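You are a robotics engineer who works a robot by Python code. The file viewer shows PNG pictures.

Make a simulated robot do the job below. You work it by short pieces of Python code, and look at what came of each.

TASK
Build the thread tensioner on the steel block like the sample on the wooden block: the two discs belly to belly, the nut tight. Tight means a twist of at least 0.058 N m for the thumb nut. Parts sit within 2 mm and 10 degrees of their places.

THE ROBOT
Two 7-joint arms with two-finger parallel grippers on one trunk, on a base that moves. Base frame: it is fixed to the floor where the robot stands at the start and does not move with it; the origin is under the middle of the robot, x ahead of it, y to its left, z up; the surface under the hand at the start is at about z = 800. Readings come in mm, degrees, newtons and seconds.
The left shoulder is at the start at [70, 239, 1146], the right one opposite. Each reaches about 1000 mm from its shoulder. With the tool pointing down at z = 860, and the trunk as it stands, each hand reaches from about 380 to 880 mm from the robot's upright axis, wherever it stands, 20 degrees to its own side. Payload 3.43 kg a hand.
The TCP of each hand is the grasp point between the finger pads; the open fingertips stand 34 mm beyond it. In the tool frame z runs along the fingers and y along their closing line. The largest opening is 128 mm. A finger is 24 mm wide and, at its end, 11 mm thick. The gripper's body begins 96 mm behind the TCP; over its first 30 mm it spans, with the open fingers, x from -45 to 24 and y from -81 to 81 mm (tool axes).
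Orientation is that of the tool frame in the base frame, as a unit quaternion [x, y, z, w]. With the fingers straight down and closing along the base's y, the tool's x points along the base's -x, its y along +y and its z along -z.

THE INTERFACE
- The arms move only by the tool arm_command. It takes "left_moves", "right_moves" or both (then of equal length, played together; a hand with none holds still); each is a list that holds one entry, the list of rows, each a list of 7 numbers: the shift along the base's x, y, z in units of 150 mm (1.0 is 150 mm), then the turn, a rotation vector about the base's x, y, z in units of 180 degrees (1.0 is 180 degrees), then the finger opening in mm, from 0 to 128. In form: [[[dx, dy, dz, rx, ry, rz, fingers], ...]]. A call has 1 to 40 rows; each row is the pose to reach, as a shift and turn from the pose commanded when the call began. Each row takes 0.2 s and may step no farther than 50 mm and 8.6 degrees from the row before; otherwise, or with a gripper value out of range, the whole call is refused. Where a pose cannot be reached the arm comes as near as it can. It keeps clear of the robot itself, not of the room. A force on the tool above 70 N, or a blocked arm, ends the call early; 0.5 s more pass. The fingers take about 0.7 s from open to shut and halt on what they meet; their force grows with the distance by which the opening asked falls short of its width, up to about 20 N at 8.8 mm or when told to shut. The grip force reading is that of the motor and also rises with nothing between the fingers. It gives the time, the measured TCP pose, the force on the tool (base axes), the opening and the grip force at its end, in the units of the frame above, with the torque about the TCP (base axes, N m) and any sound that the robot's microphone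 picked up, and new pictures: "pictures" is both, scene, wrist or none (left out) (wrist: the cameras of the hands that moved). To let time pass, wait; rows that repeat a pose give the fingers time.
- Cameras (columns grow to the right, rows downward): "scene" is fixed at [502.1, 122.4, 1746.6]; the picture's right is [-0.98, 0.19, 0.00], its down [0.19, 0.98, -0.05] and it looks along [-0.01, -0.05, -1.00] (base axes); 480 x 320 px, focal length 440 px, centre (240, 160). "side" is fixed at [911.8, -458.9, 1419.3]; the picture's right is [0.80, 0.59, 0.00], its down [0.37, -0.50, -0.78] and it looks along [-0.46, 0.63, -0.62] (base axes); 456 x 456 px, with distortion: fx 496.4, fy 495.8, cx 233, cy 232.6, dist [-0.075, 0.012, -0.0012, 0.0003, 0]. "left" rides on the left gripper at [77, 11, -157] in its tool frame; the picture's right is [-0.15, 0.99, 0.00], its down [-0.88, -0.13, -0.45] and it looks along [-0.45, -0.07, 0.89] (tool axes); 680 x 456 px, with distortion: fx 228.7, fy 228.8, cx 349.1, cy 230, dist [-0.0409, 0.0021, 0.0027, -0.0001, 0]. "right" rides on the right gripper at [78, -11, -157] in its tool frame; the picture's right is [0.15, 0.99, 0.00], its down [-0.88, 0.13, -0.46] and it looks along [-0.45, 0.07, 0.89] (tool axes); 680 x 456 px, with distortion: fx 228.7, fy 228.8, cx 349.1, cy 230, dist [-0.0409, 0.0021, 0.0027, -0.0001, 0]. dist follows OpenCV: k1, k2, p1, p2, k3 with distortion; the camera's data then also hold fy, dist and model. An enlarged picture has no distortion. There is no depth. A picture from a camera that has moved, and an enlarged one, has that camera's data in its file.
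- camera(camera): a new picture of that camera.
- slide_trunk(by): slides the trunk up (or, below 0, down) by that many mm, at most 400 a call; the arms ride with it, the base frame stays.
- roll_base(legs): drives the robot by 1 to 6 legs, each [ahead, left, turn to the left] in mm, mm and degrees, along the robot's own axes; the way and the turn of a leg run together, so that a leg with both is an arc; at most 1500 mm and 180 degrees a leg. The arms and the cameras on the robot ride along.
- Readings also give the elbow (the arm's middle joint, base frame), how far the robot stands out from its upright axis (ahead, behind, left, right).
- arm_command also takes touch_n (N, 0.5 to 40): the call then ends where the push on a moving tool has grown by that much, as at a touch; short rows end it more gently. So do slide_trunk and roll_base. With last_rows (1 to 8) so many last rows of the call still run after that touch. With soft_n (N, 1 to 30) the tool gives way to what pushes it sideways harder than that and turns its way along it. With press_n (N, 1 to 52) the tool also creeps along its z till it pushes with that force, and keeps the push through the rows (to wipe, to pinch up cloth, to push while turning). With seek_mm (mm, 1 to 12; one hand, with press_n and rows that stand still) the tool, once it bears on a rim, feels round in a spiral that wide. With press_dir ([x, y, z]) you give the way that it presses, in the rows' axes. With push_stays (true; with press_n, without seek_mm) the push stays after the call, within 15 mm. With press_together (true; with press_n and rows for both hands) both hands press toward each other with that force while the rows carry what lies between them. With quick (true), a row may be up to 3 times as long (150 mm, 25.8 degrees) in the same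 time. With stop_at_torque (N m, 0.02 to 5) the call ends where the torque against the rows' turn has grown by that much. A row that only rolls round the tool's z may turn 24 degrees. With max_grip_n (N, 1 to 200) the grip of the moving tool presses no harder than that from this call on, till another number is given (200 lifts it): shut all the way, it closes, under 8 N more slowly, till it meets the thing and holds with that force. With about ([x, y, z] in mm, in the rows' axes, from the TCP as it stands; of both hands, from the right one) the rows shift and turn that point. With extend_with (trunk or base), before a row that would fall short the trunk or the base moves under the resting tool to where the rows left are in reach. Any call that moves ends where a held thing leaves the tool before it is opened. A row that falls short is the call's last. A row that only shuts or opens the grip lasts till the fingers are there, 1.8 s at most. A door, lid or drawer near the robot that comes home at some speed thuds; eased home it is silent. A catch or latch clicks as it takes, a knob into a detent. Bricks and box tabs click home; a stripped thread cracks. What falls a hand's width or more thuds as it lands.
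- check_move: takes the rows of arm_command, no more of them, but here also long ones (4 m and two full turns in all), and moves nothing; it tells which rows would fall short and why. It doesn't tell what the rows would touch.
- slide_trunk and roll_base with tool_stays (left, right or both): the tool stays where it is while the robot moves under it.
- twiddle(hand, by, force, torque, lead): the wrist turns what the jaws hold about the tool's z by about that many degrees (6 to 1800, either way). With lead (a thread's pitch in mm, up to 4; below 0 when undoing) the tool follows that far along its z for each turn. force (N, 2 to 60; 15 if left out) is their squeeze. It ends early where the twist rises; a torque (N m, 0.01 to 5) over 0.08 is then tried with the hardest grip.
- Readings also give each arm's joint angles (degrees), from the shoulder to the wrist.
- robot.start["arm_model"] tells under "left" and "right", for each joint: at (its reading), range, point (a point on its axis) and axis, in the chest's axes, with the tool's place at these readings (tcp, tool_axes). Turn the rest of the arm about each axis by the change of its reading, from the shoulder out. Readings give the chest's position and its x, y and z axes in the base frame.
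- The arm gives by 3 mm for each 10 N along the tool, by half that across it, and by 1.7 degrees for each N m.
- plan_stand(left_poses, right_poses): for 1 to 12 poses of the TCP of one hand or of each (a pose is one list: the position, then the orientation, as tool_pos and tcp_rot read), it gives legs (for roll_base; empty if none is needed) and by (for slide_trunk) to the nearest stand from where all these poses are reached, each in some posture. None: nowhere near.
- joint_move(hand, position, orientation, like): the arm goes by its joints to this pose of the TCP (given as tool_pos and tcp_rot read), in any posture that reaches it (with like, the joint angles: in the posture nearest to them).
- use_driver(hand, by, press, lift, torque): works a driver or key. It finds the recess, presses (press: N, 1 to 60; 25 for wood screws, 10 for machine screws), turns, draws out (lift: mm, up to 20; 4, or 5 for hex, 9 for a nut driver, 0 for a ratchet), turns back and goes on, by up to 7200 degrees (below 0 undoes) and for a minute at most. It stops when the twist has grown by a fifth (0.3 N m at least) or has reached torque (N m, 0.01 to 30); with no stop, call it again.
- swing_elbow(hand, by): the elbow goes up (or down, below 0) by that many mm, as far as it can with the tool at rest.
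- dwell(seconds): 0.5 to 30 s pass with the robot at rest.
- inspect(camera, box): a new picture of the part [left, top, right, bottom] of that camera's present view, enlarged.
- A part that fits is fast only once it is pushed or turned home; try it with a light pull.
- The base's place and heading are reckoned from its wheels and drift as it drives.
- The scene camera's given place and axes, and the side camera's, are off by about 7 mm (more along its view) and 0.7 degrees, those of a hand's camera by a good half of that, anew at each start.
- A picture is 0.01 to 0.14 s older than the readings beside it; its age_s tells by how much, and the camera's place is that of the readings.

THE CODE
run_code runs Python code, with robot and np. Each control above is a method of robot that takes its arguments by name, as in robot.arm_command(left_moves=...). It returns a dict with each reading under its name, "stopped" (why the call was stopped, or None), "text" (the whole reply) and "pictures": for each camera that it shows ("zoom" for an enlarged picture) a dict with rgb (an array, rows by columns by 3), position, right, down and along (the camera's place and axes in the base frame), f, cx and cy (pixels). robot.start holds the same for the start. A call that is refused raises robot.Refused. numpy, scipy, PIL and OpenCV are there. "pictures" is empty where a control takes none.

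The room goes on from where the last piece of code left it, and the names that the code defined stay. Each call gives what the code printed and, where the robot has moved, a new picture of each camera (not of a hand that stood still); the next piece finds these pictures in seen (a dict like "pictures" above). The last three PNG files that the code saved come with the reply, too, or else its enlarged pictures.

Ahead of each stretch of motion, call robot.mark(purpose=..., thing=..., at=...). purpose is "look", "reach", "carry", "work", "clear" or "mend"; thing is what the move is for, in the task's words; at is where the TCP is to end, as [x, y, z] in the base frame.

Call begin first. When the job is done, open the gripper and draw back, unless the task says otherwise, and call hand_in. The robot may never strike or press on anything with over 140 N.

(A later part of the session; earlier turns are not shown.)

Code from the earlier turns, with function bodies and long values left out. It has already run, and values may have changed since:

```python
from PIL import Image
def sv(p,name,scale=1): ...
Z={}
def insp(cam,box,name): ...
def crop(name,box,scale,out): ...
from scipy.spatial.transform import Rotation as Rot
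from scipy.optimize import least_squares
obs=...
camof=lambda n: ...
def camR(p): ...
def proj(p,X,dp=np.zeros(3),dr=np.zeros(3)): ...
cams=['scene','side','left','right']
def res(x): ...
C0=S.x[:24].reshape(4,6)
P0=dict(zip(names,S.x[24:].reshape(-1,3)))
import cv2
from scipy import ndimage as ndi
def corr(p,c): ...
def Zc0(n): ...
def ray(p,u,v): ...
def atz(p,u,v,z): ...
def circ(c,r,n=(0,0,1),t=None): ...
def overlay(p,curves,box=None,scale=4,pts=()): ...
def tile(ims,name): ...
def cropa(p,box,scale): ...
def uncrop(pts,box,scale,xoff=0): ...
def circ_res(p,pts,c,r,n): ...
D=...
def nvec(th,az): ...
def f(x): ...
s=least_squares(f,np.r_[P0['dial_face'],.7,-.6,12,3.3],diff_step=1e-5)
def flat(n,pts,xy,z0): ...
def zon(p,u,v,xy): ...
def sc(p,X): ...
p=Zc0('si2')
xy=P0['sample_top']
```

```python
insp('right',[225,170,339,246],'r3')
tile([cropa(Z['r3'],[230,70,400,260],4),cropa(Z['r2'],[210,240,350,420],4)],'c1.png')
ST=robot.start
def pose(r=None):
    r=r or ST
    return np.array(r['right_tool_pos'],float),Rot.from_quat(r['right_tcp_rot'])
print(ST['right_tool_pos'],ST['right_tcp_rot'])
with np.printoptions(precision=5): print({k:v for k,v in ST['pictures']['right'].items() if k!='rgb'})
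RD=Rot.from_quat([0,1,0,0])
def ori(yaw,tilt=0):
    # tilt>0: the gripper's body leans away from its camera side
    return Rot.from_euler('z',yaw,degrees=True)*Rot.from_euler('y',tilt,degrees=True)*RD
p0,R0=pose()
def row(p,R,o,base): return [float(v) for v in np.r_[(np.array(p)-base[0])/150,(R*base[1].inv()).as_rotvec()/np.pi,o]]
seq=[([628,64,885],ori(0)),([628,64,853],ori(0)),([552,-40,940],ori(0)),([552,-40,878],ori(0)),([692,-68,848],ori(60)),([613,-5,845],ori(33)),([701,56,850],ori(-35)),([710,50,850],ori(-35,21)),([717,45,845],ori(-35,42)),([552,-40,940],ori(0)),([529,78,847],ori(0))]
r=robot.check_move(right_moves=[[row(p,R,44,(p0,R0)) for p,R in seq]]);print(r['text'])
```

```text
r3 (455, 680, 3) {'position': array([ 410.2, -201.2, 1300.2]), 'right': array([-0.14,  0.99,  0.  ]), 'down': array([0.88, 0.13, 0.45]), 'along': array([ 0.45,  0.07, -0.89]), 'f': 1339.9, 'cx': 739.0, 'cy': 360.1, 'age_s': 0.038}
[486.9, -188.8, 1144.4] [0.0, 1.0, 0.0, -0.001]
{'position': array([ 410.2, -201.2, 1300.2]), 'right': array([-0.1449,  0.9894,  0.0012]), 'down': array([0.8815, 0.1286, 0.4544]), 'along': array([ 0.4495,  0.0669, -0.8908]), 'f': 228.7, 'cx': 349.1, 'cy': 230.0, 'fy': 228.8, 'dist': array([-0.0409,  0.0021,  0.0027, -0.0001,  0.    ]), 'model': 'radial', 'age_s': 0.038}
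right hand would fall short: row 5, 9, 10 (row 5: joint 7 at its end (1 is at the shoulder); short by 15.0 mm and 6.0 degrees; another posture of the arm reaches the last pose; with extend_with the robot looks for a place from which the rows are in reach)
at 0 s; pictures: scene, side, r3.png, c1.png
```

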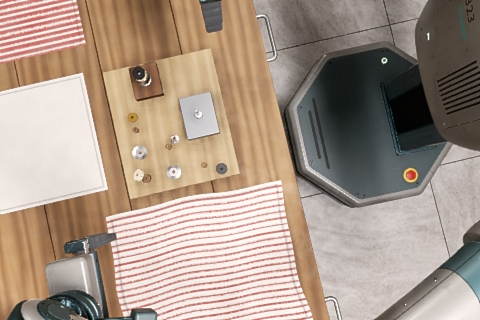

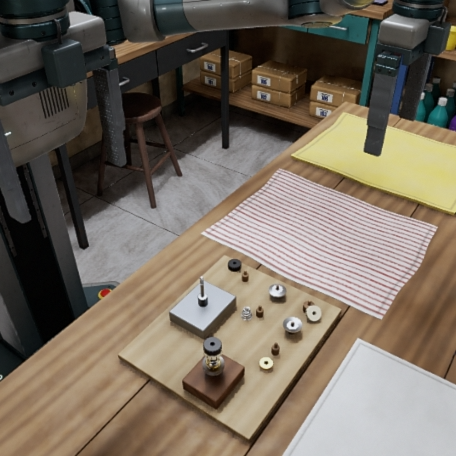

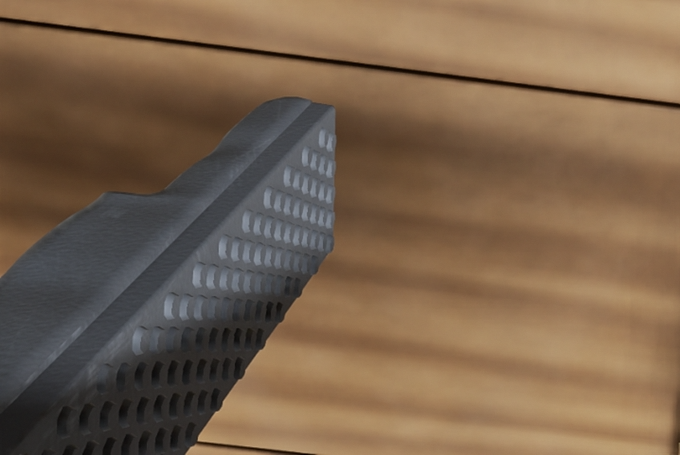

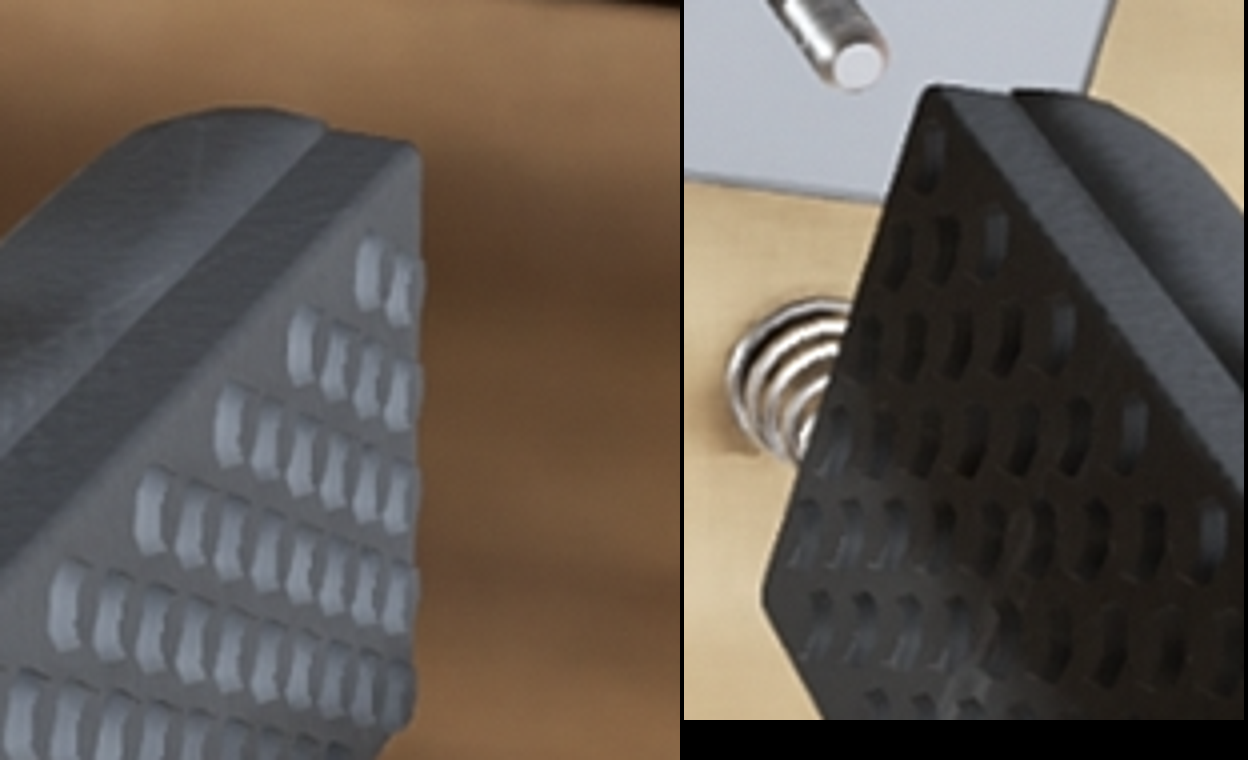

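```python
from scipy.spatial.transform import Slerp
CMD=[p0.copy(),RD,128.0]
POSE={k:pose(ST) for k in ['r1','r2','r3']}
OPEN={k:128.1 for k in ['r1','r2','r3']}
def show(r):
    p,R=pose(r)
    print('t',r['time'],'pos',p,'rot',np.degrees((R*RD.inv()).as_rotvec()),'F',r['right_ft_force'],'T',r['right_wrist_torque'],'open',r['right_opening'],'grip',r['right_grip_force'],'stopped',r['stopped'])
    print('   joints',r['right_joint angles'],'cmd',CMD[0])
def send(poses,**kw):
    global ST
    rows=[row(p,R,o,CMD) for p,R,o in poses]
    r=robot.arm_command(right_moves=[rows],**kw); ST=r
    if r['stopped'] or 'press_n' in kw:
        p,R=pose(r); CMD[:]=[p,poses[-1][1],poses[-1][2]]; print(r['text'])
    else: CMD[:]=[np.array(poses[-1][0],float),poses[-1][1],poses[-1][2]]
    show(r); return r
def path(via,R=None,o=None,speed=170,rad=25,rwin=(0,1),owin=(0,.8),nmin=2):
    W=[CMD[0]]+[np.array(v,float) for v in via]; pts=[W[0]]
    for i in range(1,len(W)-1):
        a,b,c=W[i-1],W[i],W[i+1]; la,lc=np.linalg.norm(b-a),np.linalg.norm(c-b)
        s=b+(a-b)/la*min(rad,la/2); e=b+(c-b)/lc*min(rad,lc/2)
        for t in np.linspace(0,1,15): pts.append((1-t)**2*s+2*t*(1-t)*b+t*t*e)
    pts.append(W[-1]); pts=np.array(pts)
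    L=np.r_[0,np.cumsum(np.linalg.norm(np.diff(pts,axis=0),axis=1)+1e-9)]
    R=CMD[1] if R is None else R; o=CMD[2] if o is None else o
    sl=Slerp([0,1],Rot.concatenate([CMD[1],R]))
    n=max(nmin,int(np.ceil(L[-1]/speed/.2)))
    while True:
        out=[]
        for t in np.arange(1,n+1)/n:
            s=t*t*(3-2*t)
            p=np.array([np.interp(s*L[-1],L,pts[:,k]) for k in range(3)])
            a=float(np.clip((s-rwin[0])/(rwin[1]-rwin[0]),0,1)); b=float(np.clip((s-owin[0])/(owin[1]-owin[0]),0,1))
            oo=CMD[2]+(o-CMD[2])*b if abs(o-CMD[2])>30 else (o if b>0 else CMD[2])
            if abs(oo-o)<4: oo=o
            if abs(oo-CMD[2])<4 and oo!=o: oo=CMD[2]
            out.append((p,sl(a),oo))
        al=[tuple(CMD)]+out
        if all(np.linalg.norm(x[0]-y[0])<49 and np.degrees((x[1]*y[1].inv()).magnitude())<8.4 for x,y in zip(al,al[1:])): return out
        n+=1
def chk(poses): print(robot.check_move(right_moves=[[row(p,R,o,CMD) for p,R,o in poses]])['text'])
# hand-camera enlargement round a point
def hz(X,name,cam='right'):
    pic=robot.camera(camera=cam)['pictures'][cam]
    c=(np.array(X,float)-pic['position'])@camR(pic).T
    K=np.array([[pic['f'],0,pic['cx']],[0,pic.get('fy',pic['f']),pic['cy']],[0,0,1]],float)
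    u,v=cv2.projectPoints(c[None],np.zeros(3),np.zeros(3),K,np.array(pic.get('dist',np.zeros(5)),float))[0].ravel()
    H,Wd=pic['rgb'].shape[:2]; w,h=int(round(Wd/6)),int(round(H/6))
    if cam in('left','right'): w=114
    l=int(np.clip(round(u-w/2),0,Wd-w));t=int(np.clip(round(v-h/2),0,H-h))
    p=robot.inspect(camera=cam,box=[l,t,l+w,t+h])['pictures']['zoom']
    Z[name]=p;POSE[name]=pose();OPEN[name]=ST['right_opening'];sv(p,name+'.png');return p
tgt=[627.7,63.9,886]
P=path([[622,53,935],tgt],ori(0),44,rad=60)
chk(P)
robot.mark(purpose='reach',thing='lower disc (belly up)',at=[627.7,63.9,853])
r=send(P)
hz(P0['peg_A']-[0,0,5],'r4');hz(P0['post']-[0,0,15],'r5');hz((P0['peg_spring']+P0['spring_top'])/2,'r6')
```

```text
every row is in reach
t 3.8 pos [626.3  64.5 885.4] rot [0.11 0.23 0.  ] F [0.0, -0.4, 0.2] T [-0.03, 0.01, 0.01] open 44.4 grip 0.0 stopped None
   joints [90.4, 5.9, -93.7, 80.3, -89.1, 86.2, -105.7] cmd [627.7  63.9 886. ]
at 4 s; pictures: scene, right, side, r4.png, r5.png, r6.png
```

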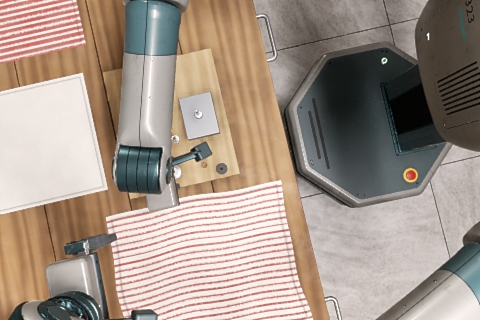

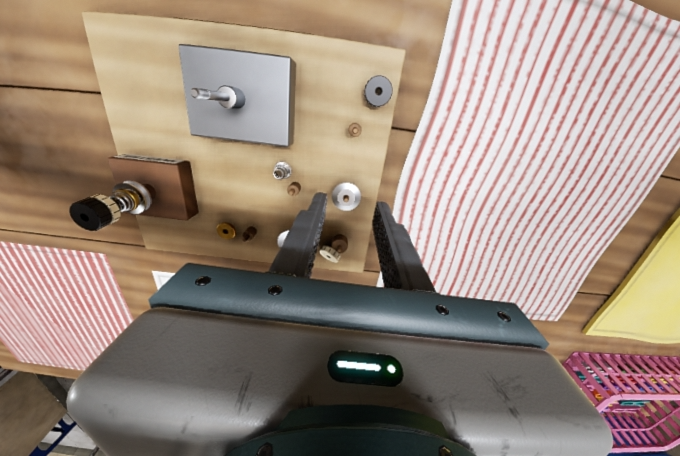

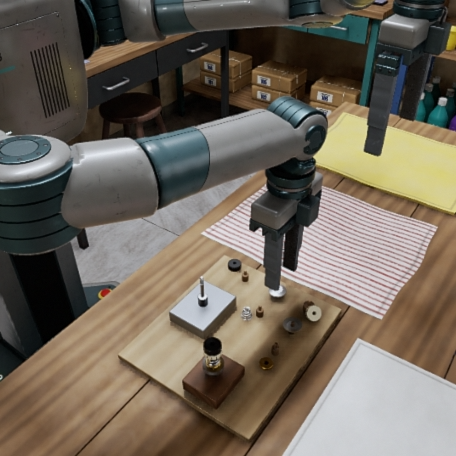

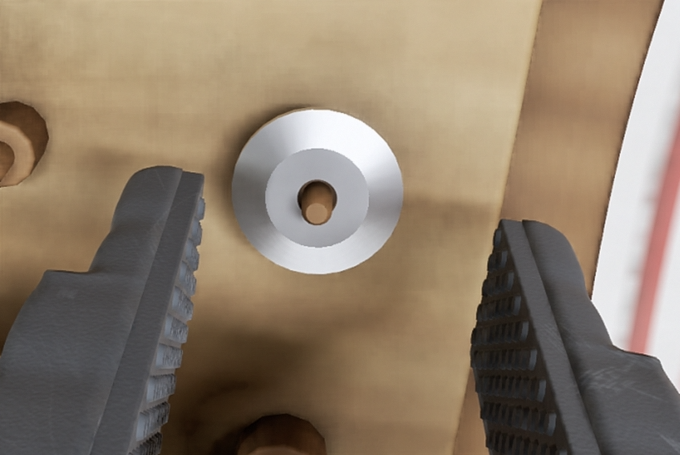

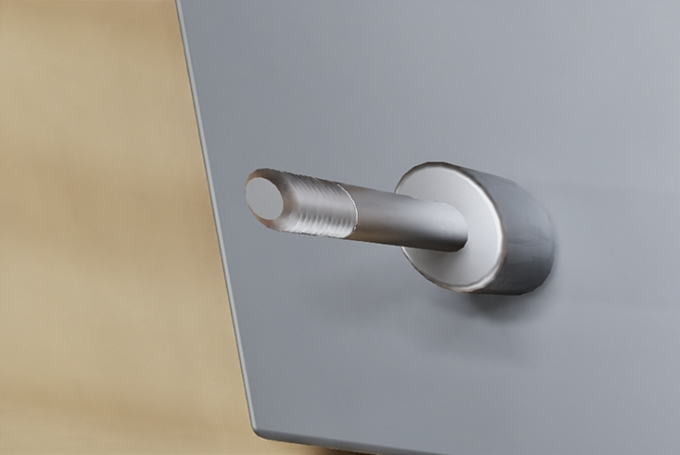

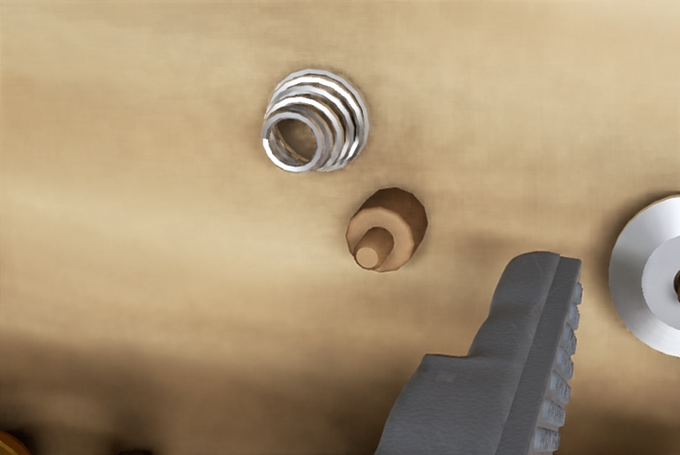

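```python
hz((P0['peg_nut']+P0['nut_top'])/2,'r7');hz((P0['peg_washer']+P0['washer_top'])/2,'r8');hz(P0['sample_top']-[0,0,15],'r9')
```

```text
at 4 s; pictures: r7.png, r8.png, r9.png
```

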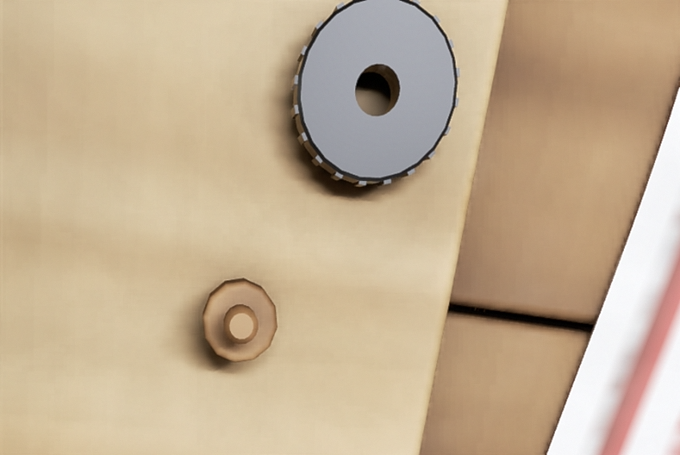

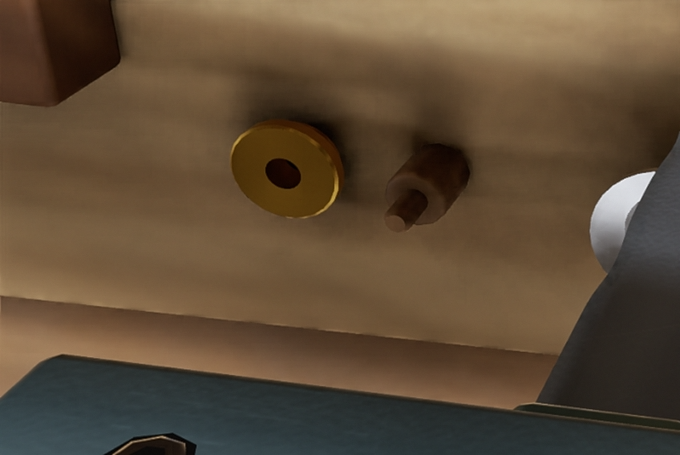

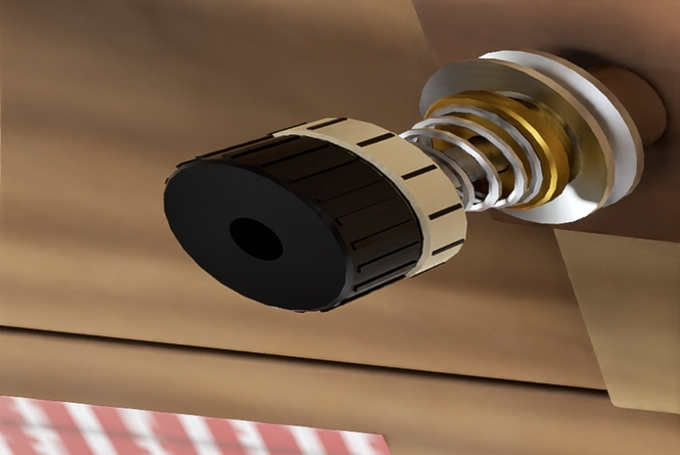

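```python
hz(P0['peg_dial'],'r10');hz([627,64,850],'si7','side')
print(ST['right_tcp_rot'],ST['right_tool_pos'])
for n in ['r1','r4']:
    p,R=POSE[n]
    with np.printoptions(precision=4): print(R.inv().apply(Z[n]['position']-p),R.inv().apply(camR(Z[n])))
```

```text
[0.0, 1.0, 0.001, -0.002] [626.3, 64.5, 885.4]
[  77.0114  -12.4    -155.6463] [[ 0.1449  0.9894 -0.0009]
 [-0.8806  0.1286 -0.4562]
 [-0.4513  0.0669  0.8899]]
[  77.831   -13.0845 -157.6164] [[ 0.1482  0.989   0.0018]
 [-0.8795  0.1325 -0.457 ]
 [-0.4522  0.0662  0.8894]]
at 4 s; pictures: r10.png, si7.png
```

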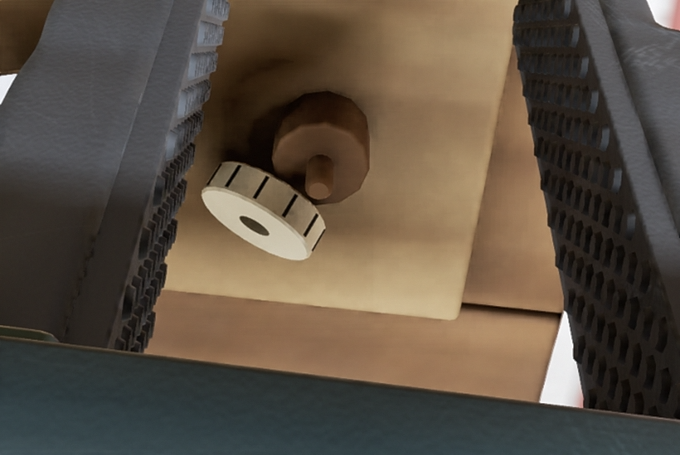

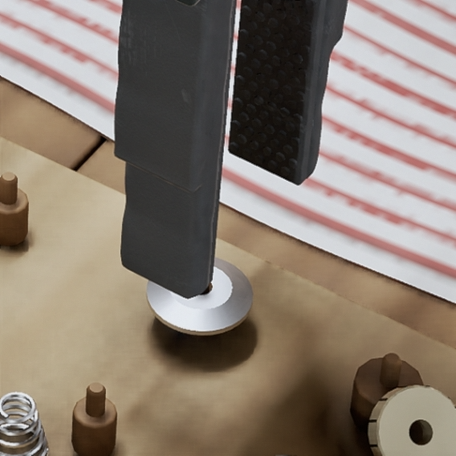

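```python
for k,v in {'post':[('r5',264,198.5)],'peg_A':[('r4',316.7,213)],'peg_spring':[('r6',366,257)],'peg_nut':[('r7',241,325.7)],'nut_top':[('r7',377.3,89.7)],
 'washer_top':[('r8',283,173.5)],'peg_washer':[('r8',394.7,223)],'sample_top':[('r9',256.5,239)],'peg_dial':[('r10',316.5,190.5),('si7',392,357)],'dial_face':[('r10',255,225.5)],'spring_top':[('r6',293,141.5)]}.items(): obs[k]+=v
for k in ['blk1','blk2','blk3','blk4']: obs.pop(k)
# finger corners: (picture, sign x, sign y, u, v)
FO=[('r3',1,-1,335,106),('r3',-1,-1,333,251),('r2',1,1,270.2,261.2),('r2',-1,1,229.5,388.7),('r4',1,-1,204.5,174),('r4',1,1,500,219),('si7',1,1,229,151),('si7',-1,1,299.5,185.5)]
Mp0=np.array([77.5,-12,-157.]); MR0=Rot.from_matrix(POSE['r4'][1].inv().apply(camR(Z['r4'])).T)
STN={}  # picture -> station
def key(n): return tuple(np.round(POSE[n][0],2))+tuple(np.round(POSE[n][1].as_quat(),4))+(OPEN[n],)
ishand=lambda n:n[0]=='r'
SOL={}
def mkcam(p,pos,Rc):
    q=dict(p);q['position']=pos;q['right'],q['down'],q['along']=Rc.as_matrix().T;return q
def BA(verbose=True):
    names=[n for n in obs if len(obs[n])>1]
    used=sorted({o[0] for n in names for o in obs[n] if ishand(o[0])}|{o[0] for o in FO},key=lambda n:list(Z).index(n))
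    keys=[];rep={}
    for n in used:
        if key(n) not in keys: keys.append(key(n))
        if ishand(n) or key(n) not in rep: rep[key(n)]=n
    nk=len(keys)
    def unpack(x):
        d={'C':x[:18].reshape(3,6),'Mp':Mp0+x[18:21],'MR':Rot.from_rotvec(np.radians(x[21:24]))*MR0,'F':x[24:27],'N':x[27:33]}
        H=x[33:33+6*nk].reshape(nk,6);d['Hx']=H
        d['H']={k:(POSE[rep[k]][0]+H[i,:3],Rot.from_rotvec(np.radians(H[i,3:]))*POSE[rep[k]][1]) for i,k in enumerate(keys)}
        d['P']=dict(zip(names,x[33+6*nk:].reshape(-1,3)));return d
    def camd(d,n):
        if ishand(n):
            p,R=d['H'][key(n)];return mkcam(Z[n],p+R.apply(d['Mp']),R*d['MR'])
        return corr(Z[n],d['C'][cams.index(camof(n))])
    lab=[]
    def f(x):
        d=unpack(x);r=[];cc={};lab.clear()
        def cam(n):
            if n not in cc: cc[n]=camd(d,n)
            return cc[n]
        for n in names:
            for im,u,v in obs[n]:
                r+=list((proj(cam(im),d['P'][n])-[u,v])/(1.5 if n.startswith('spring') else .5));lab.append((n,im))
        for im,sx,sy,u,v in FO:
            p,R=d['H'][key(im)]
            X=p+R.apply([sx*(12+d['F'][0]),sy*(OPEN[im]/2+d['F'][1]),34+d['F'][2]])
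            r+=list((proj(cam(im),X)-[u,v])/1.2);lab.append(('F',im))
        for k in range(3):
            s=1 if k<2 else .55
            r+=list(d['C'][k,:3]/(5*s))+list(d['C'][k,3:]/(.45*s))
        r+=list(x[18:21]/3)+list(x[21:24]/.3)+list(d['F']/[1,1,.2])+list(d['N'][:3]/1.)+list(d['N'][3:]/.2)
        for i,k in enumerate(keys):
            r+=list(d['Hx'][i,:3]/.7)+list(d['Hx'][i,3:]/.15)
            n=rep[k]
            if ishand(n):
                p,R=d['H'][k]
                r+=list((p+R.apply(Mp0+d['N'][:3])-Z[n]['position'])/.7)
                r+=list(np.degrees((R*Rot.from_rotvec(np.radians(d['N'][3:]))*MR0*Rot.from_matrix(camR(Z[n]).T).inv()).as_rotvec())/.15)
        pz=np.array([d['P'][n][2] for n in names if n.startswith('peg')]);r+=list((pz-pz.mean())/.1)
        return np.array(r)
    x0=np.r_[np.zeros(33+6*nk),np.concatenate([SOL.get('P',P0).get(n,P0.get(n)) for n in names])]
    s=least_squares(f,x0,loss='soft_l1',f_scale=2.,x_scale='jac',max_nfev=25)
    d=unpack(s.x);SOL.update(d);SOL['cam']=lambda n:camd(d,n)
    if verbose:
        print('mount',d['Mp'],s.x[21:24],'F',d['F'],'N',d['N'])
        for i,k in enumerate(keys): print(rep[k],d['H'][k][0],d['Hx'][i])
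        for n in names: print(n,d['P'][n])
        e=s.fun[:2*len(lab)].reshape(-1,2);print('rms',np.sqrt((e**2).mean()),[(l,x) for l,x in zip(lab,e) if np.abs(x).max()>2])
BA()
```

```text
mount [  79.58  -12.59 -163.35] [ 0.12 -0.17 -0.24] F [-0.22  0.73 -0.  ] N [-0.04 -0.54  0.32 -0.05  0.04  0.1 ]
r3 [ 486.81 -188.69 1143.82] [-0.09  0.11 -0.58  0.02 -0.02  0.03]
r10 [626.5   64.37 886.09] [ 0.2  -0.13  0.69 -0.02 -0.01  0.04]
post [548.76 -44.62 891.93]
peg_spring [625.72   4.86 833.98]
peg_washer [686.68 -43.53 833.93]
peg_nut [559.6   58.33 833.96]
peg_A [624.43  59.86 833.88]
peg_B [685.4    6.35 833.86]
peg_dial [684.25  61.19 834.01]
sample_top [ 644.08 -139.37  898.14]
nut_top [525.31  73.46 822.31]
washer_top [688.56 -71.62 818.55]
dial_face [700.35  50.19 824.51]
spring_top [609.55  -8.98 828.94]
rms 0.8095152486510756 [(('peg_A', 'si3'), array([ 0.47, -3.08])), (('peg_A', 'sc2'), array([-2.3 , -0.18])), (('peg_dial', 'r10'), array([ 3.3 , -0.05]))]
at 4 s; pictures: none, as the robot has not moved
```

```python
def edges(p,c,r,n=(0,0,1),win=5,t=None,sign=0,thr=4):
    im=np.asarray(p['rgb']).astype(float); im=np.dstack([ndi.gaussian_filter(im[...,k],.7) for k in range(3)])
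    if t is None:t=np.linspace(0,2*np.pi,72,endpoint=False)
    U=proj(p,circ(c,r,n,t));T=proj(p,circ(c,r,n,t+.01))-U;T/=np.linalg.norm(T,axis=1)[:,None]
    N=np.c_[T[:,1],-T[:,0]];N*=np.sign(((U-proj(p,np.array(c,float)))*N).sum(1))[:,None]
    s=np.arange(-win,win+.01,.1);out=[];tt=[]
    for u,nn,ti in zip(U,N,t):
        q=u+s[:,None]*nn
        if q.min()<2 or q[:,0].max()>im.shape[1]-3 or q[:,1].max()>im.shape[0]-3: continue
        g=np.array([ndi.map_coordinates(im[...,k],(q+nn*.7).T[::-1],order=1)-ndi.map_coordinates(im[...,k],(q-nn*.7).T[::-1],order=1) for k in range(3)])
        m=np.linalg.norm(g,axis=0)/1.73 if sign==0 else sign*g.mean(0)
        m=ndi.gaussian_filter1d(m,3);i=np.argmax(m)
        if m[i]>thr and 0<i<len(s)-1: out.append(q[i]);tt.append(ti)
    return np.array(out)
def planeres(p,pts,c,r,n):
    n=np.array(n,float);d=np.c_[(pts[:,0]-p['cx'])/p['f'],(pts[:,1]-p['cy'])/p['f'],np.ones(len(pts))]@camR(p)
    X=p['position']+d*(((np.array(c)-p['position'])@n)/(d@n))[:,None]
    return np.linalg.norm(X-c,axis=1)-r
def fitc(p,c,r,n=(0,0,1),free='r',wins=(6,3,2),sign=0,t=None,thr=4,lab=''):
    c=np.array(c,float);n=np.array(n,float);a=np.array([1.,0,0]);a-=n*(a@n);a/=np.linalg.norm(a);b=np.cross(n,a)
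    for w in wins:
        E=edges(p,c,r,n,w,t,sign,thr)
        g=lambda x:(c+x[0]*a+x[1]*b+(x[2]*n if free=='z' else 0),r+(x[2] if free=='r' else 0))
        s=least_squares(lambda x:np.r_[planeres(p,E,*g(x),n),1e-4*x[2]],np.zeros(3),loss='cauchy',f_scale=.08)
        c,r=g(s.x)
    print(lab,'c',c,'r %.2f'%r,'n',len(E),'mad %.3f'%np.median(np.abs(s.fun)))
    return c,r
c4=SOL['cam']('r4');PP=SOL['P']
a=fitc(c4,[624.4,59.9,824.3],15,lab='rim');b=fitc(c4,[624.4,59.9,827],9,lab='flat',thr=2);h=fitc(c4,[624.4,59.9,827],3.3,lab='hole',wins=(3,2))
c5=SOL['cam']('r5');tp=fitc(c5,PP['post'],2.1,lab='tip',wins=(3,2));sh=fitc(c5,np.r_[PP['post'][:2],850],7.5,lab='shoulder',wins=(4,2))
tile([overlay(c4,[circ(*a),circ(*b),circ(*h)],scale=3),overlay(c5,[circ(*tp),circ(*sh)],scale=3)],'c1.png')
```

```text
rim c [624.41  59.81 824.3 ] r 14.97 n 71 mad 0.020
flat c [624.32  59.8  827.  ] r 8.94 n 71 mad 0.018
hole c [624.37  59.82 827.  ] r 3.42 n 57 mad 0.019
tip c [548.73 -44.6  891.93] r 2.00 n 72 mad 0.009
shoulder c [549.   -44.92 850.  ] r 7.64 n 57 mad 0.031
at 4 s; pictures: c1.png
```

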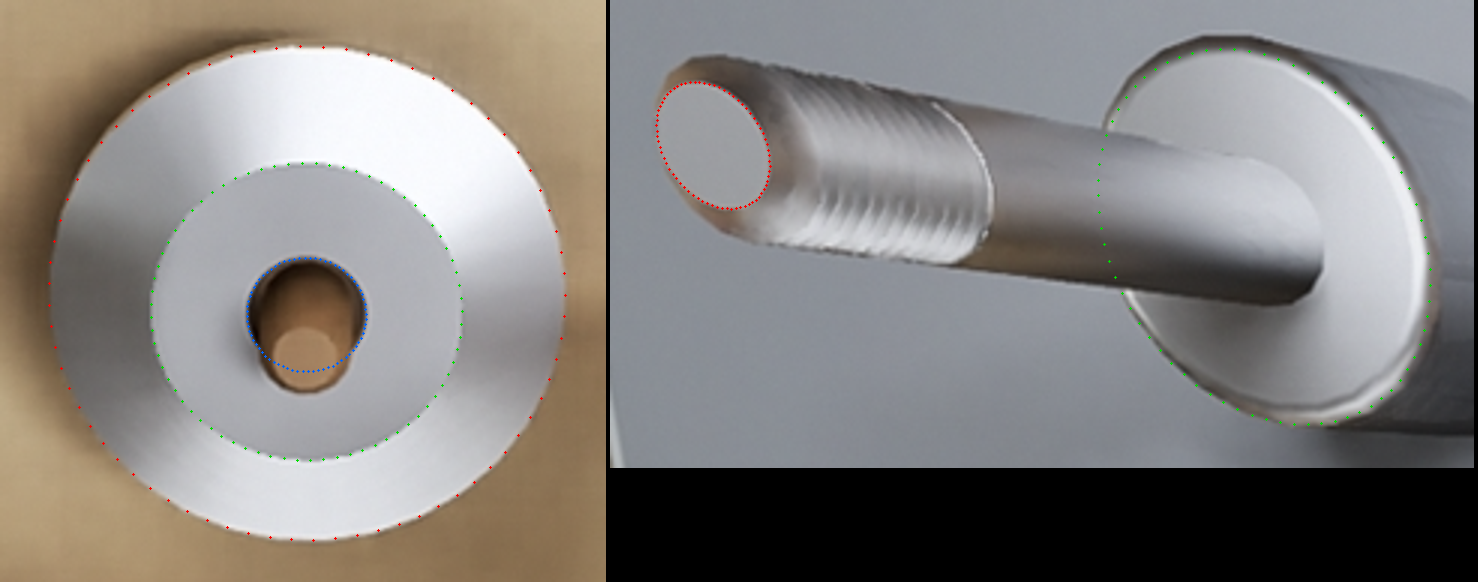

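```python
def stop_pose(): return SOL['H'].get(curkey())
def curkey():
    p,R=pose();return tuple(np.round(p,2))+tuple(np.round(R.as_quat(),4))+(ST['right_opening'],)
TRUE=list(SOL['H'][curkey()]); OFF=TRUE[0]-CMD[0]
def hcam(n,T=None):
    p,R=T or TRUE; return mkcam(Z[n],p+R.apply(SOL['Mp']),R*SOL['MR'])
LM={'post':(2.0,0),'peg_spring':(1.75,-1),'peg_washer':(1.75,-1),'peg_nut':(1.75,-1),'peg_A':(1.75,-1),'peg_B':(1.75,-1),'peg_dial':(1.75,-1),'nut_top':(3.3,1),'sample_top':(3.3,1),'washer_top':(3.4,1)}
def coarse(p,c,r,sign,W=12,n=(0,0,1)):
    im=ndi.gaussian_filter(np.asarray(p['rgb']).astype(float).mean(2),.9);gy,gx=np.gradient(im)
    t=np.linspace(0,2*np.pi,48,endpoint=False)
    U=proj(p,circ(c,r,n,t));T=proj(p,circ(c,r,n,t+.01))-U;T/=np.linalg.norm(T,axis=1)[:,None]
    cen=proj(p,np.array(c,float));N=np.c_[T[:,1],-T[:,0]];N*=np.sign(((U-cen)*N).sum(1))[:,None]
    S=np.stack(np.meshgrid(np.arange(-W,W+.1,.5),np.arange(-W,W+.1,.5)),-1).reshape(-1,2)
    Q=(S[:,None]+U[None]).reshape(-1,2).T[::-1]
    g=ndi.map_coordinates(gx,Q,order=1).reshape(len(S),-1)*N[:,0]+ndi.map_coordinates(gy,Q,order=1).reshape(len(S),-1)*N[:,1]
    g=np.abs(g) if sign==0 else g*sign
    sc_=np.tanh(g/2).mean(1);i=np.argmax(sc_)
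    d=ray(p,*(cen+S[i]));n=np.array(n,float)
    return p['position']+d*((np.array(c)-p['position'])@n)/(d@n),sc_[i]
NP=[10]
def nm():
    NP[0]+=1;return 'r%d'%NP[0]
def locate(lms,add=True,out='loc.png'):
    global OFF
    T0=((pose()[0]+CMD[0]+OFF)/2 if not ST['stopped'] else pose()[0],pose()[1]);O=[];ims=[]
    for l in lms:
        n=nm();X=SOL['P'][l];hz(X,n);c=hcam(n,T0);r,sg=LM[l]
        X1,q=coarse(c,X,r,sg)
        try:X2,r2=fitc(c,X1,r,wins=(2,1.5),sign=sg,thr=1.5,lab='  '+l+' q%.2f'%q)
        except Exception as e: print(l,'failed');continue
        ims.append(overlay(c,[circ(X2,r2)[::3]],scale=3))
        if q>.5 and abs(r2-r)<.3: O.append((l,n,*proj(c,X2)))
    def f(x):
        T=(pose()[0]+x[:3],Rot.from_rotvec(np.radians(x[3:]))*pose()[1])
        return np.r_[np.concatenate([(proj(hcam(n,T),SOL['P'][l])-[u,v])/.6 for l,n,u,v in O]),x[:3]/.7,x[3:]/.1]
    s=least_squares(f,np.zeros(6),loss='soft_l1',f_scale=2)
    TRUE[:]=[pose()[0]+s.x[:3],Rot.from_rotvec(np.radians(s.x[3:]))*pose()[1]]
    e=s.fun[:-6].reshape(-1,2)
    if add:
        for (l,n,u,v),ee in zip(O,e):
            if np.abs(ee).max()<6: obs[l].append((n,u,v))
    OFF=TRUE[0]-CMD[0]
    print('TRUE',TRUE[0],'d',s.x,'OFF',OFF,'res',e.ravel());tile(ims,out)
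robot.mark(purpose='reach',thing='lower disc (belly up)',at=[624.4,59.8,853])
g=np.array([624.4,59.8,853])-OFF
r=send(path([g+[0,0,16],g],speed=45))
locate(['post','peg_spring','peg_nut','nut_top','peg_washer','washer_top','sample_top','peg_A'])
n='r%d'%NP[0];a=fitc(hcam(n),[624.4,59.8,824.3],15,lab='rim');print('in tool',TRUE[1].inv().apply(a[0]-TRUE[0]))
```

```text
t 5.1 pos [624.5  59.5 853.8] rot [0.11 0.23 0.  ] F [0.8, 0.3, 0.6] T [0.01, -0.02, -0.02] open 44.4 grip 0.1 stopped None
   joints [87.9, 6.4, -95.2, 80.7, -91.3, 84.1, -105.6] cmd [625.6   59.33 852.91]
  post q0.92 c [548.29 -44.78 891.93] r 2.02 n 69 mad 0.010
  peg_spring q0.99 c [625.52   5.03 833.98] r 1.80 n 72 mad 0.018
  peg_nut q1.00 c [559.27  58.59 833.96] r 1.82 n 72 mad 0.010
  nut_top q1.00 c [524.84  73.7  822.31] r 3.32 n 72 mad 0.011
  peg_washer q0.43 c [686.72 -43.75 833.93] r 1.79 n 40 mad 0.019
  washer_top q1.00 c [688.44 -71.86 818.55] r 3.41 n 72 mad 0.015
  sample_top q1.00 c [ 644.04 -140.09  898.14] r 3.35 n 72 mad 0.010
  peg_A q1.00 c [624.32  60.07 833.88] r 1.80 n 72 mad 0.029
TRUE [624.85  59.47 852.88] d [ 0.35 -0.03 -0.92  0.01  0.    0.03] OFF [-0.75  0.14 -0.04] res [ 0.07  0.25 -1.33 -0.08 -0.09 -0.45  0.59  0.51  0.43  0.42 -0.03 -0.07  0.15 -0.66]
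rim c [624.44  59.86 824.3 ] r 14.97 n 67 mad 0.020
in tool [ 0.29  0.32 28.58]
at 5 s; pictures: scene, right, side, r17.png, r18.png, loc.png
```

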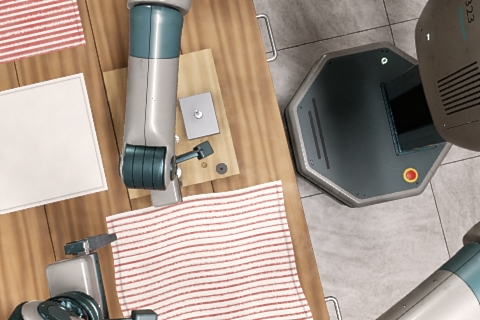

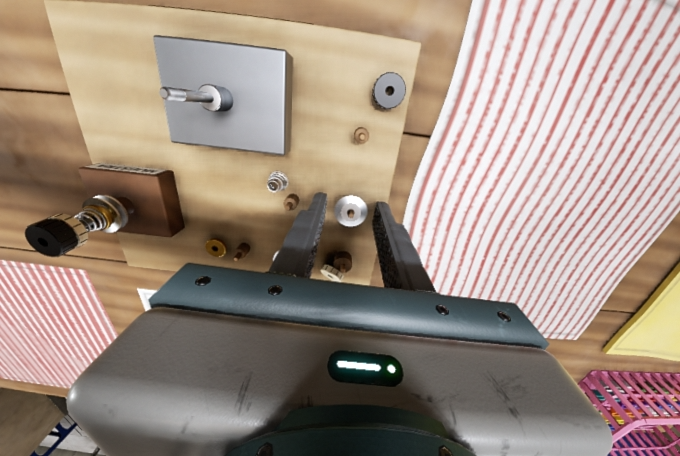

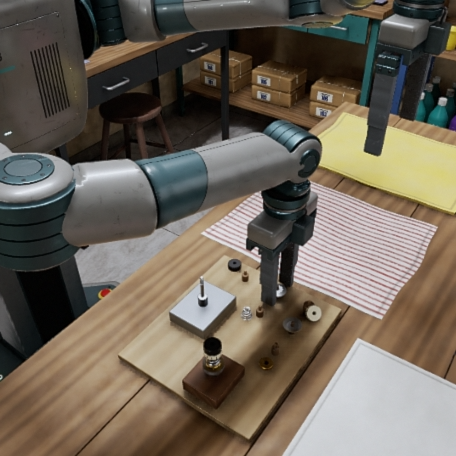

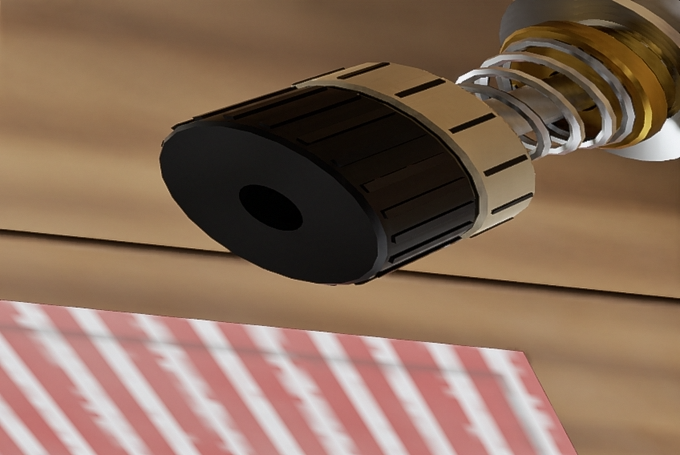

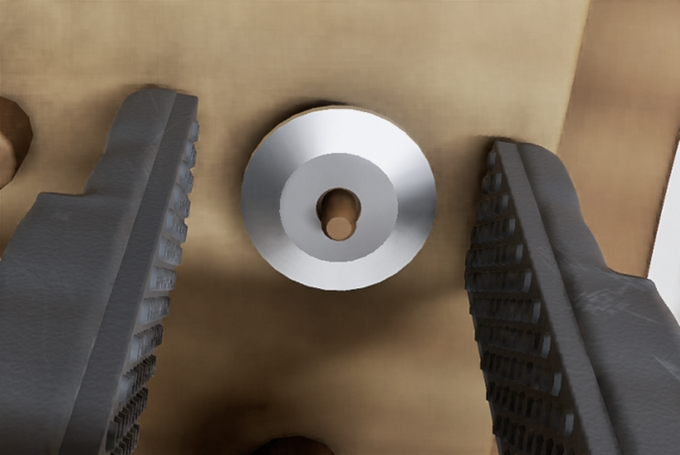

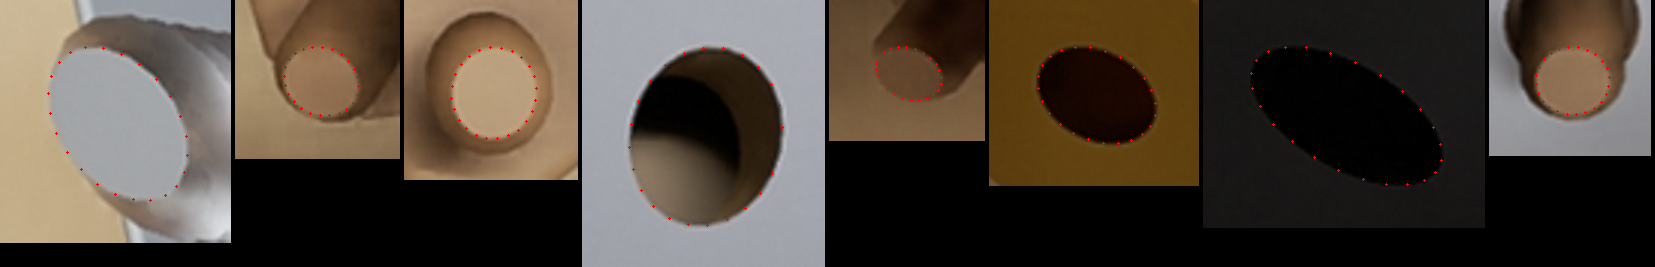

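```python
def grip(o,**kw): return send([(CMD[0],CMD[1],o)],**kw)
r=grip(0,max_grip_n=12)
locate(['post','peg_nut','nut_top','washer_top','sample_top','peg_A'])
n='r%d'%NP[0];c=hcam(n)
def intool(X): return TRUE[1].inv().apply(np.array(X)-TRUE[0])
def toworld(x): return TRUE[0]+TRUE[1].apply(x)
a=fitc(c,[624.4,59.8,824.3],14.97,lab='rim',free='z');b=fitc(c,[624.4,59.8,827],8.94,lab='flat',thr=2)
print(intool(a[0]),intool(b[0]))
```

```text
t 6.3 pos [623.9  58.8 853.4] rot [-0.11  0.23  0.  ] F [0.8, 0.6, 0.7] T [0.01, -0.01, 0.02] open 29.3 grip 11.5 stopped None
   joints [87.9, 6.3, -95.3, 80.6, -91.2, 84.2, -105.5] cmd [625.6   59.33 852.91]
  post q0.95 c [548.81 -45.58 891.93] r 2.01 n 70 mad 0.010
  peg_nut q1.00 c [559.77  57.69 833.96] r 1.82 n 72 mad 0.010
  nut_top q1.00 c [525.43  72.77 822.31] r 3.32 n 72 mad 0.011
  washer_top q1.00 c [689.05 -72.83 818.55] r 3.41 n 72 mad 0.002
  sample_top q1.00 c [ 644.65 -141.11  898.14] r 3.36 n 72 mad 0.010
  peg_A q0.99 c [624.81  59.16 833.88] r 1.79 n 72 mad 0.028
TRUE [624.24  59.84 852.74] d [ 0.34  1.04 -0.66  0.08  0.03  0.04] OFF [-1.36  0.51 -0.18] res [-0.19  0.17 -0.37  0.05  0.47  0.25  0.41  0.28 -0.04 -0.22  0.06 -0.57]
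rim c [624.28  59.67 824.42] r 14.97 n 67 mad 0.022
flat c [624.2   59.69 827.  ] r 8.94 n 70 mad 0.016
[-0.17 -0.16 28.32] [-0.08 -0.14 25.74]
at 6 s; pictures: scene, right, side, r23.png, r24.png, loc.png
```

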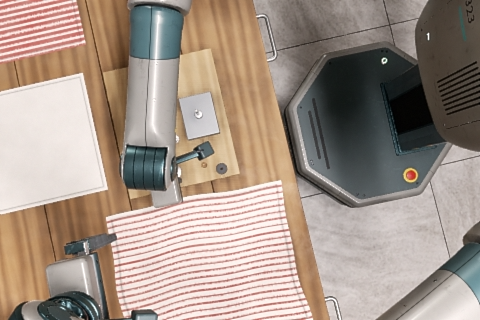

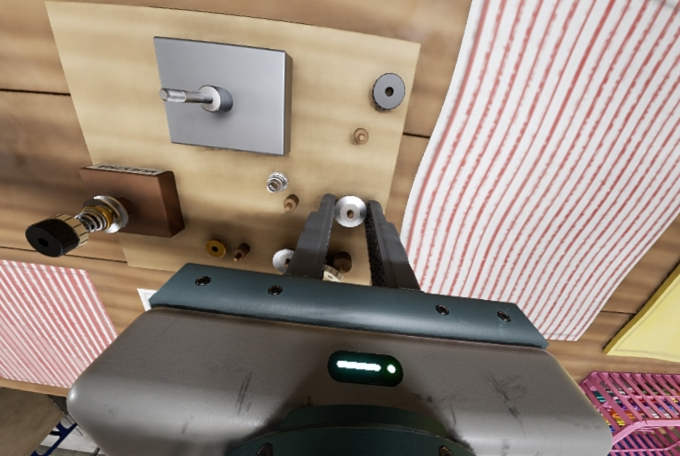

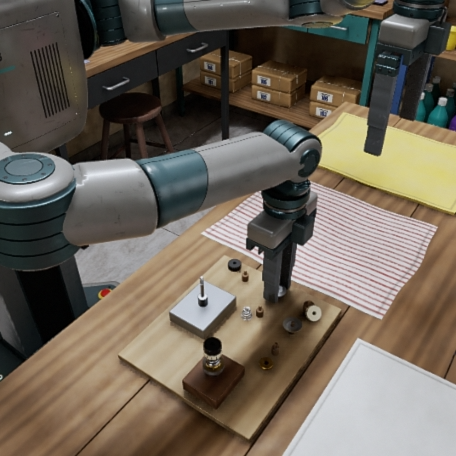

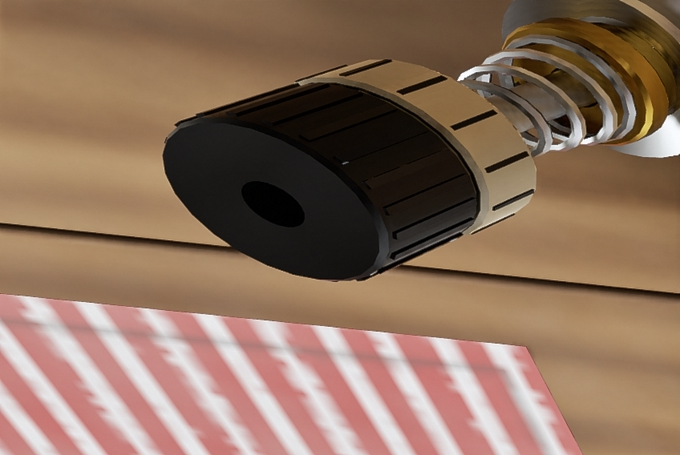

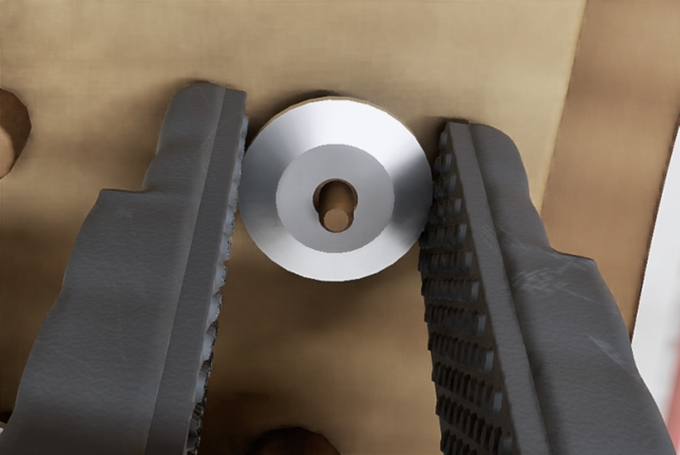

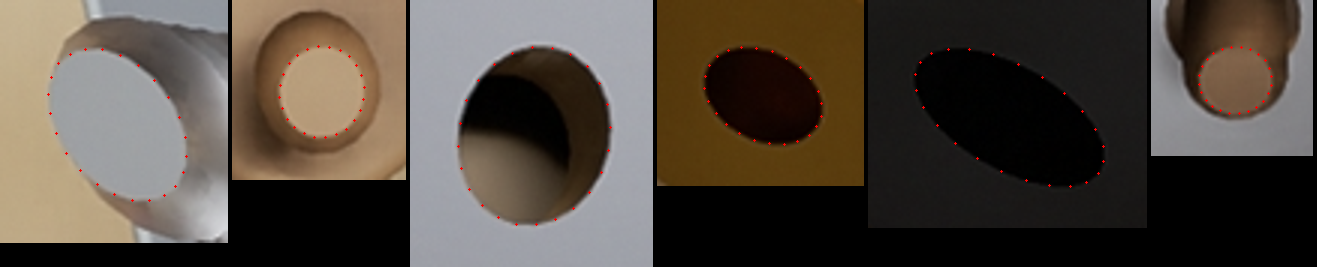

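```python
OFFm=np.array([-1.1,.4,0.])
post=SOL['P']['post'].copy()
g=np.r_[post[:2],923.]-OFFm
robot.mark(purpose='carry',thing='lower disc (belly up)',at=[float(post[0]),float(post[1]),877.5])
s=CMD[0]
P=path([s+[0,0,45],[590,12,945],g+[0,0,24],g],ori(0),speed=110,rad=25)
r=send(P)
locate(['peg_nut','nut_top','peg_A','peg_spring','sample_top'])
n=nm();hz(toworld([0,0,27]),n);c=hcam(n)
a=fitc(c,toworld([-.17,-.16,28.32]),14.97,lab='rim',free='z');b=fitc(c,toworld([-.08,-.14,25.74]),8.94,lab='flat',thr=2)
print(intool(a[0]),intool(b[0]),'post',post)
tile([overlay(c,[circ(*a)[::2],circ(*b)[::2],circ(post,2)[::4]],scale=4)],'c1.png')
```

```text
t 8.9 pos [550.7 -44.8 924.5] rot [0.   0.34 0.11] F [0.1, -0.1, 0.7] T [-0.01, 0.04, 0.0] open 29.3 grip 11.2 stopped None
   joints [94.6, 23.0, -92.8, 107.0, -86.3, 87.8, -96.2] cmd [549.86 -45.02 923.  ]
  peg_nut q0.88 c [560.19  59.38 833.96] r 1.76 n 65 mad 0.038
  nut_top q1.00 c [525.75  74.46 822.31] r 3.30 n 70 mad 0.017
  peg_A q0.76 c [625.17  61.01 833.88] r 1.75 n 51 mad 0.028
  peg_spring q0.40 c [627.71   3.74 833.98] r 1.66 n 35 mad 0.061
  sample_top q0.10 c [ 546.63 -225.5   898.14] r 131.78 n 3 mad 0.000
TRUE [549.29 -45.42 923.32] d [-1.41 -0.62 -1.18 -0.05  0.07 -0.01] OFF [-0.57 -0.4   0.32] res [ 0.03 -0.38  0.18  0.34 -0.34 -0.34]
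rim c [549.4  -45.56 894.65] r 14.97 n 69 mad 0.031
flat c [549.19 -45.58 897.58] r 8.94 n 70 mad 0.018
[-0.31 -0.12 28.67] [-0.08 -0.14 25.74] post [548.76 -44.62 891.93]
at 9 s; pictures: scene, right, side, r29.png, r30.png, c1.png
```

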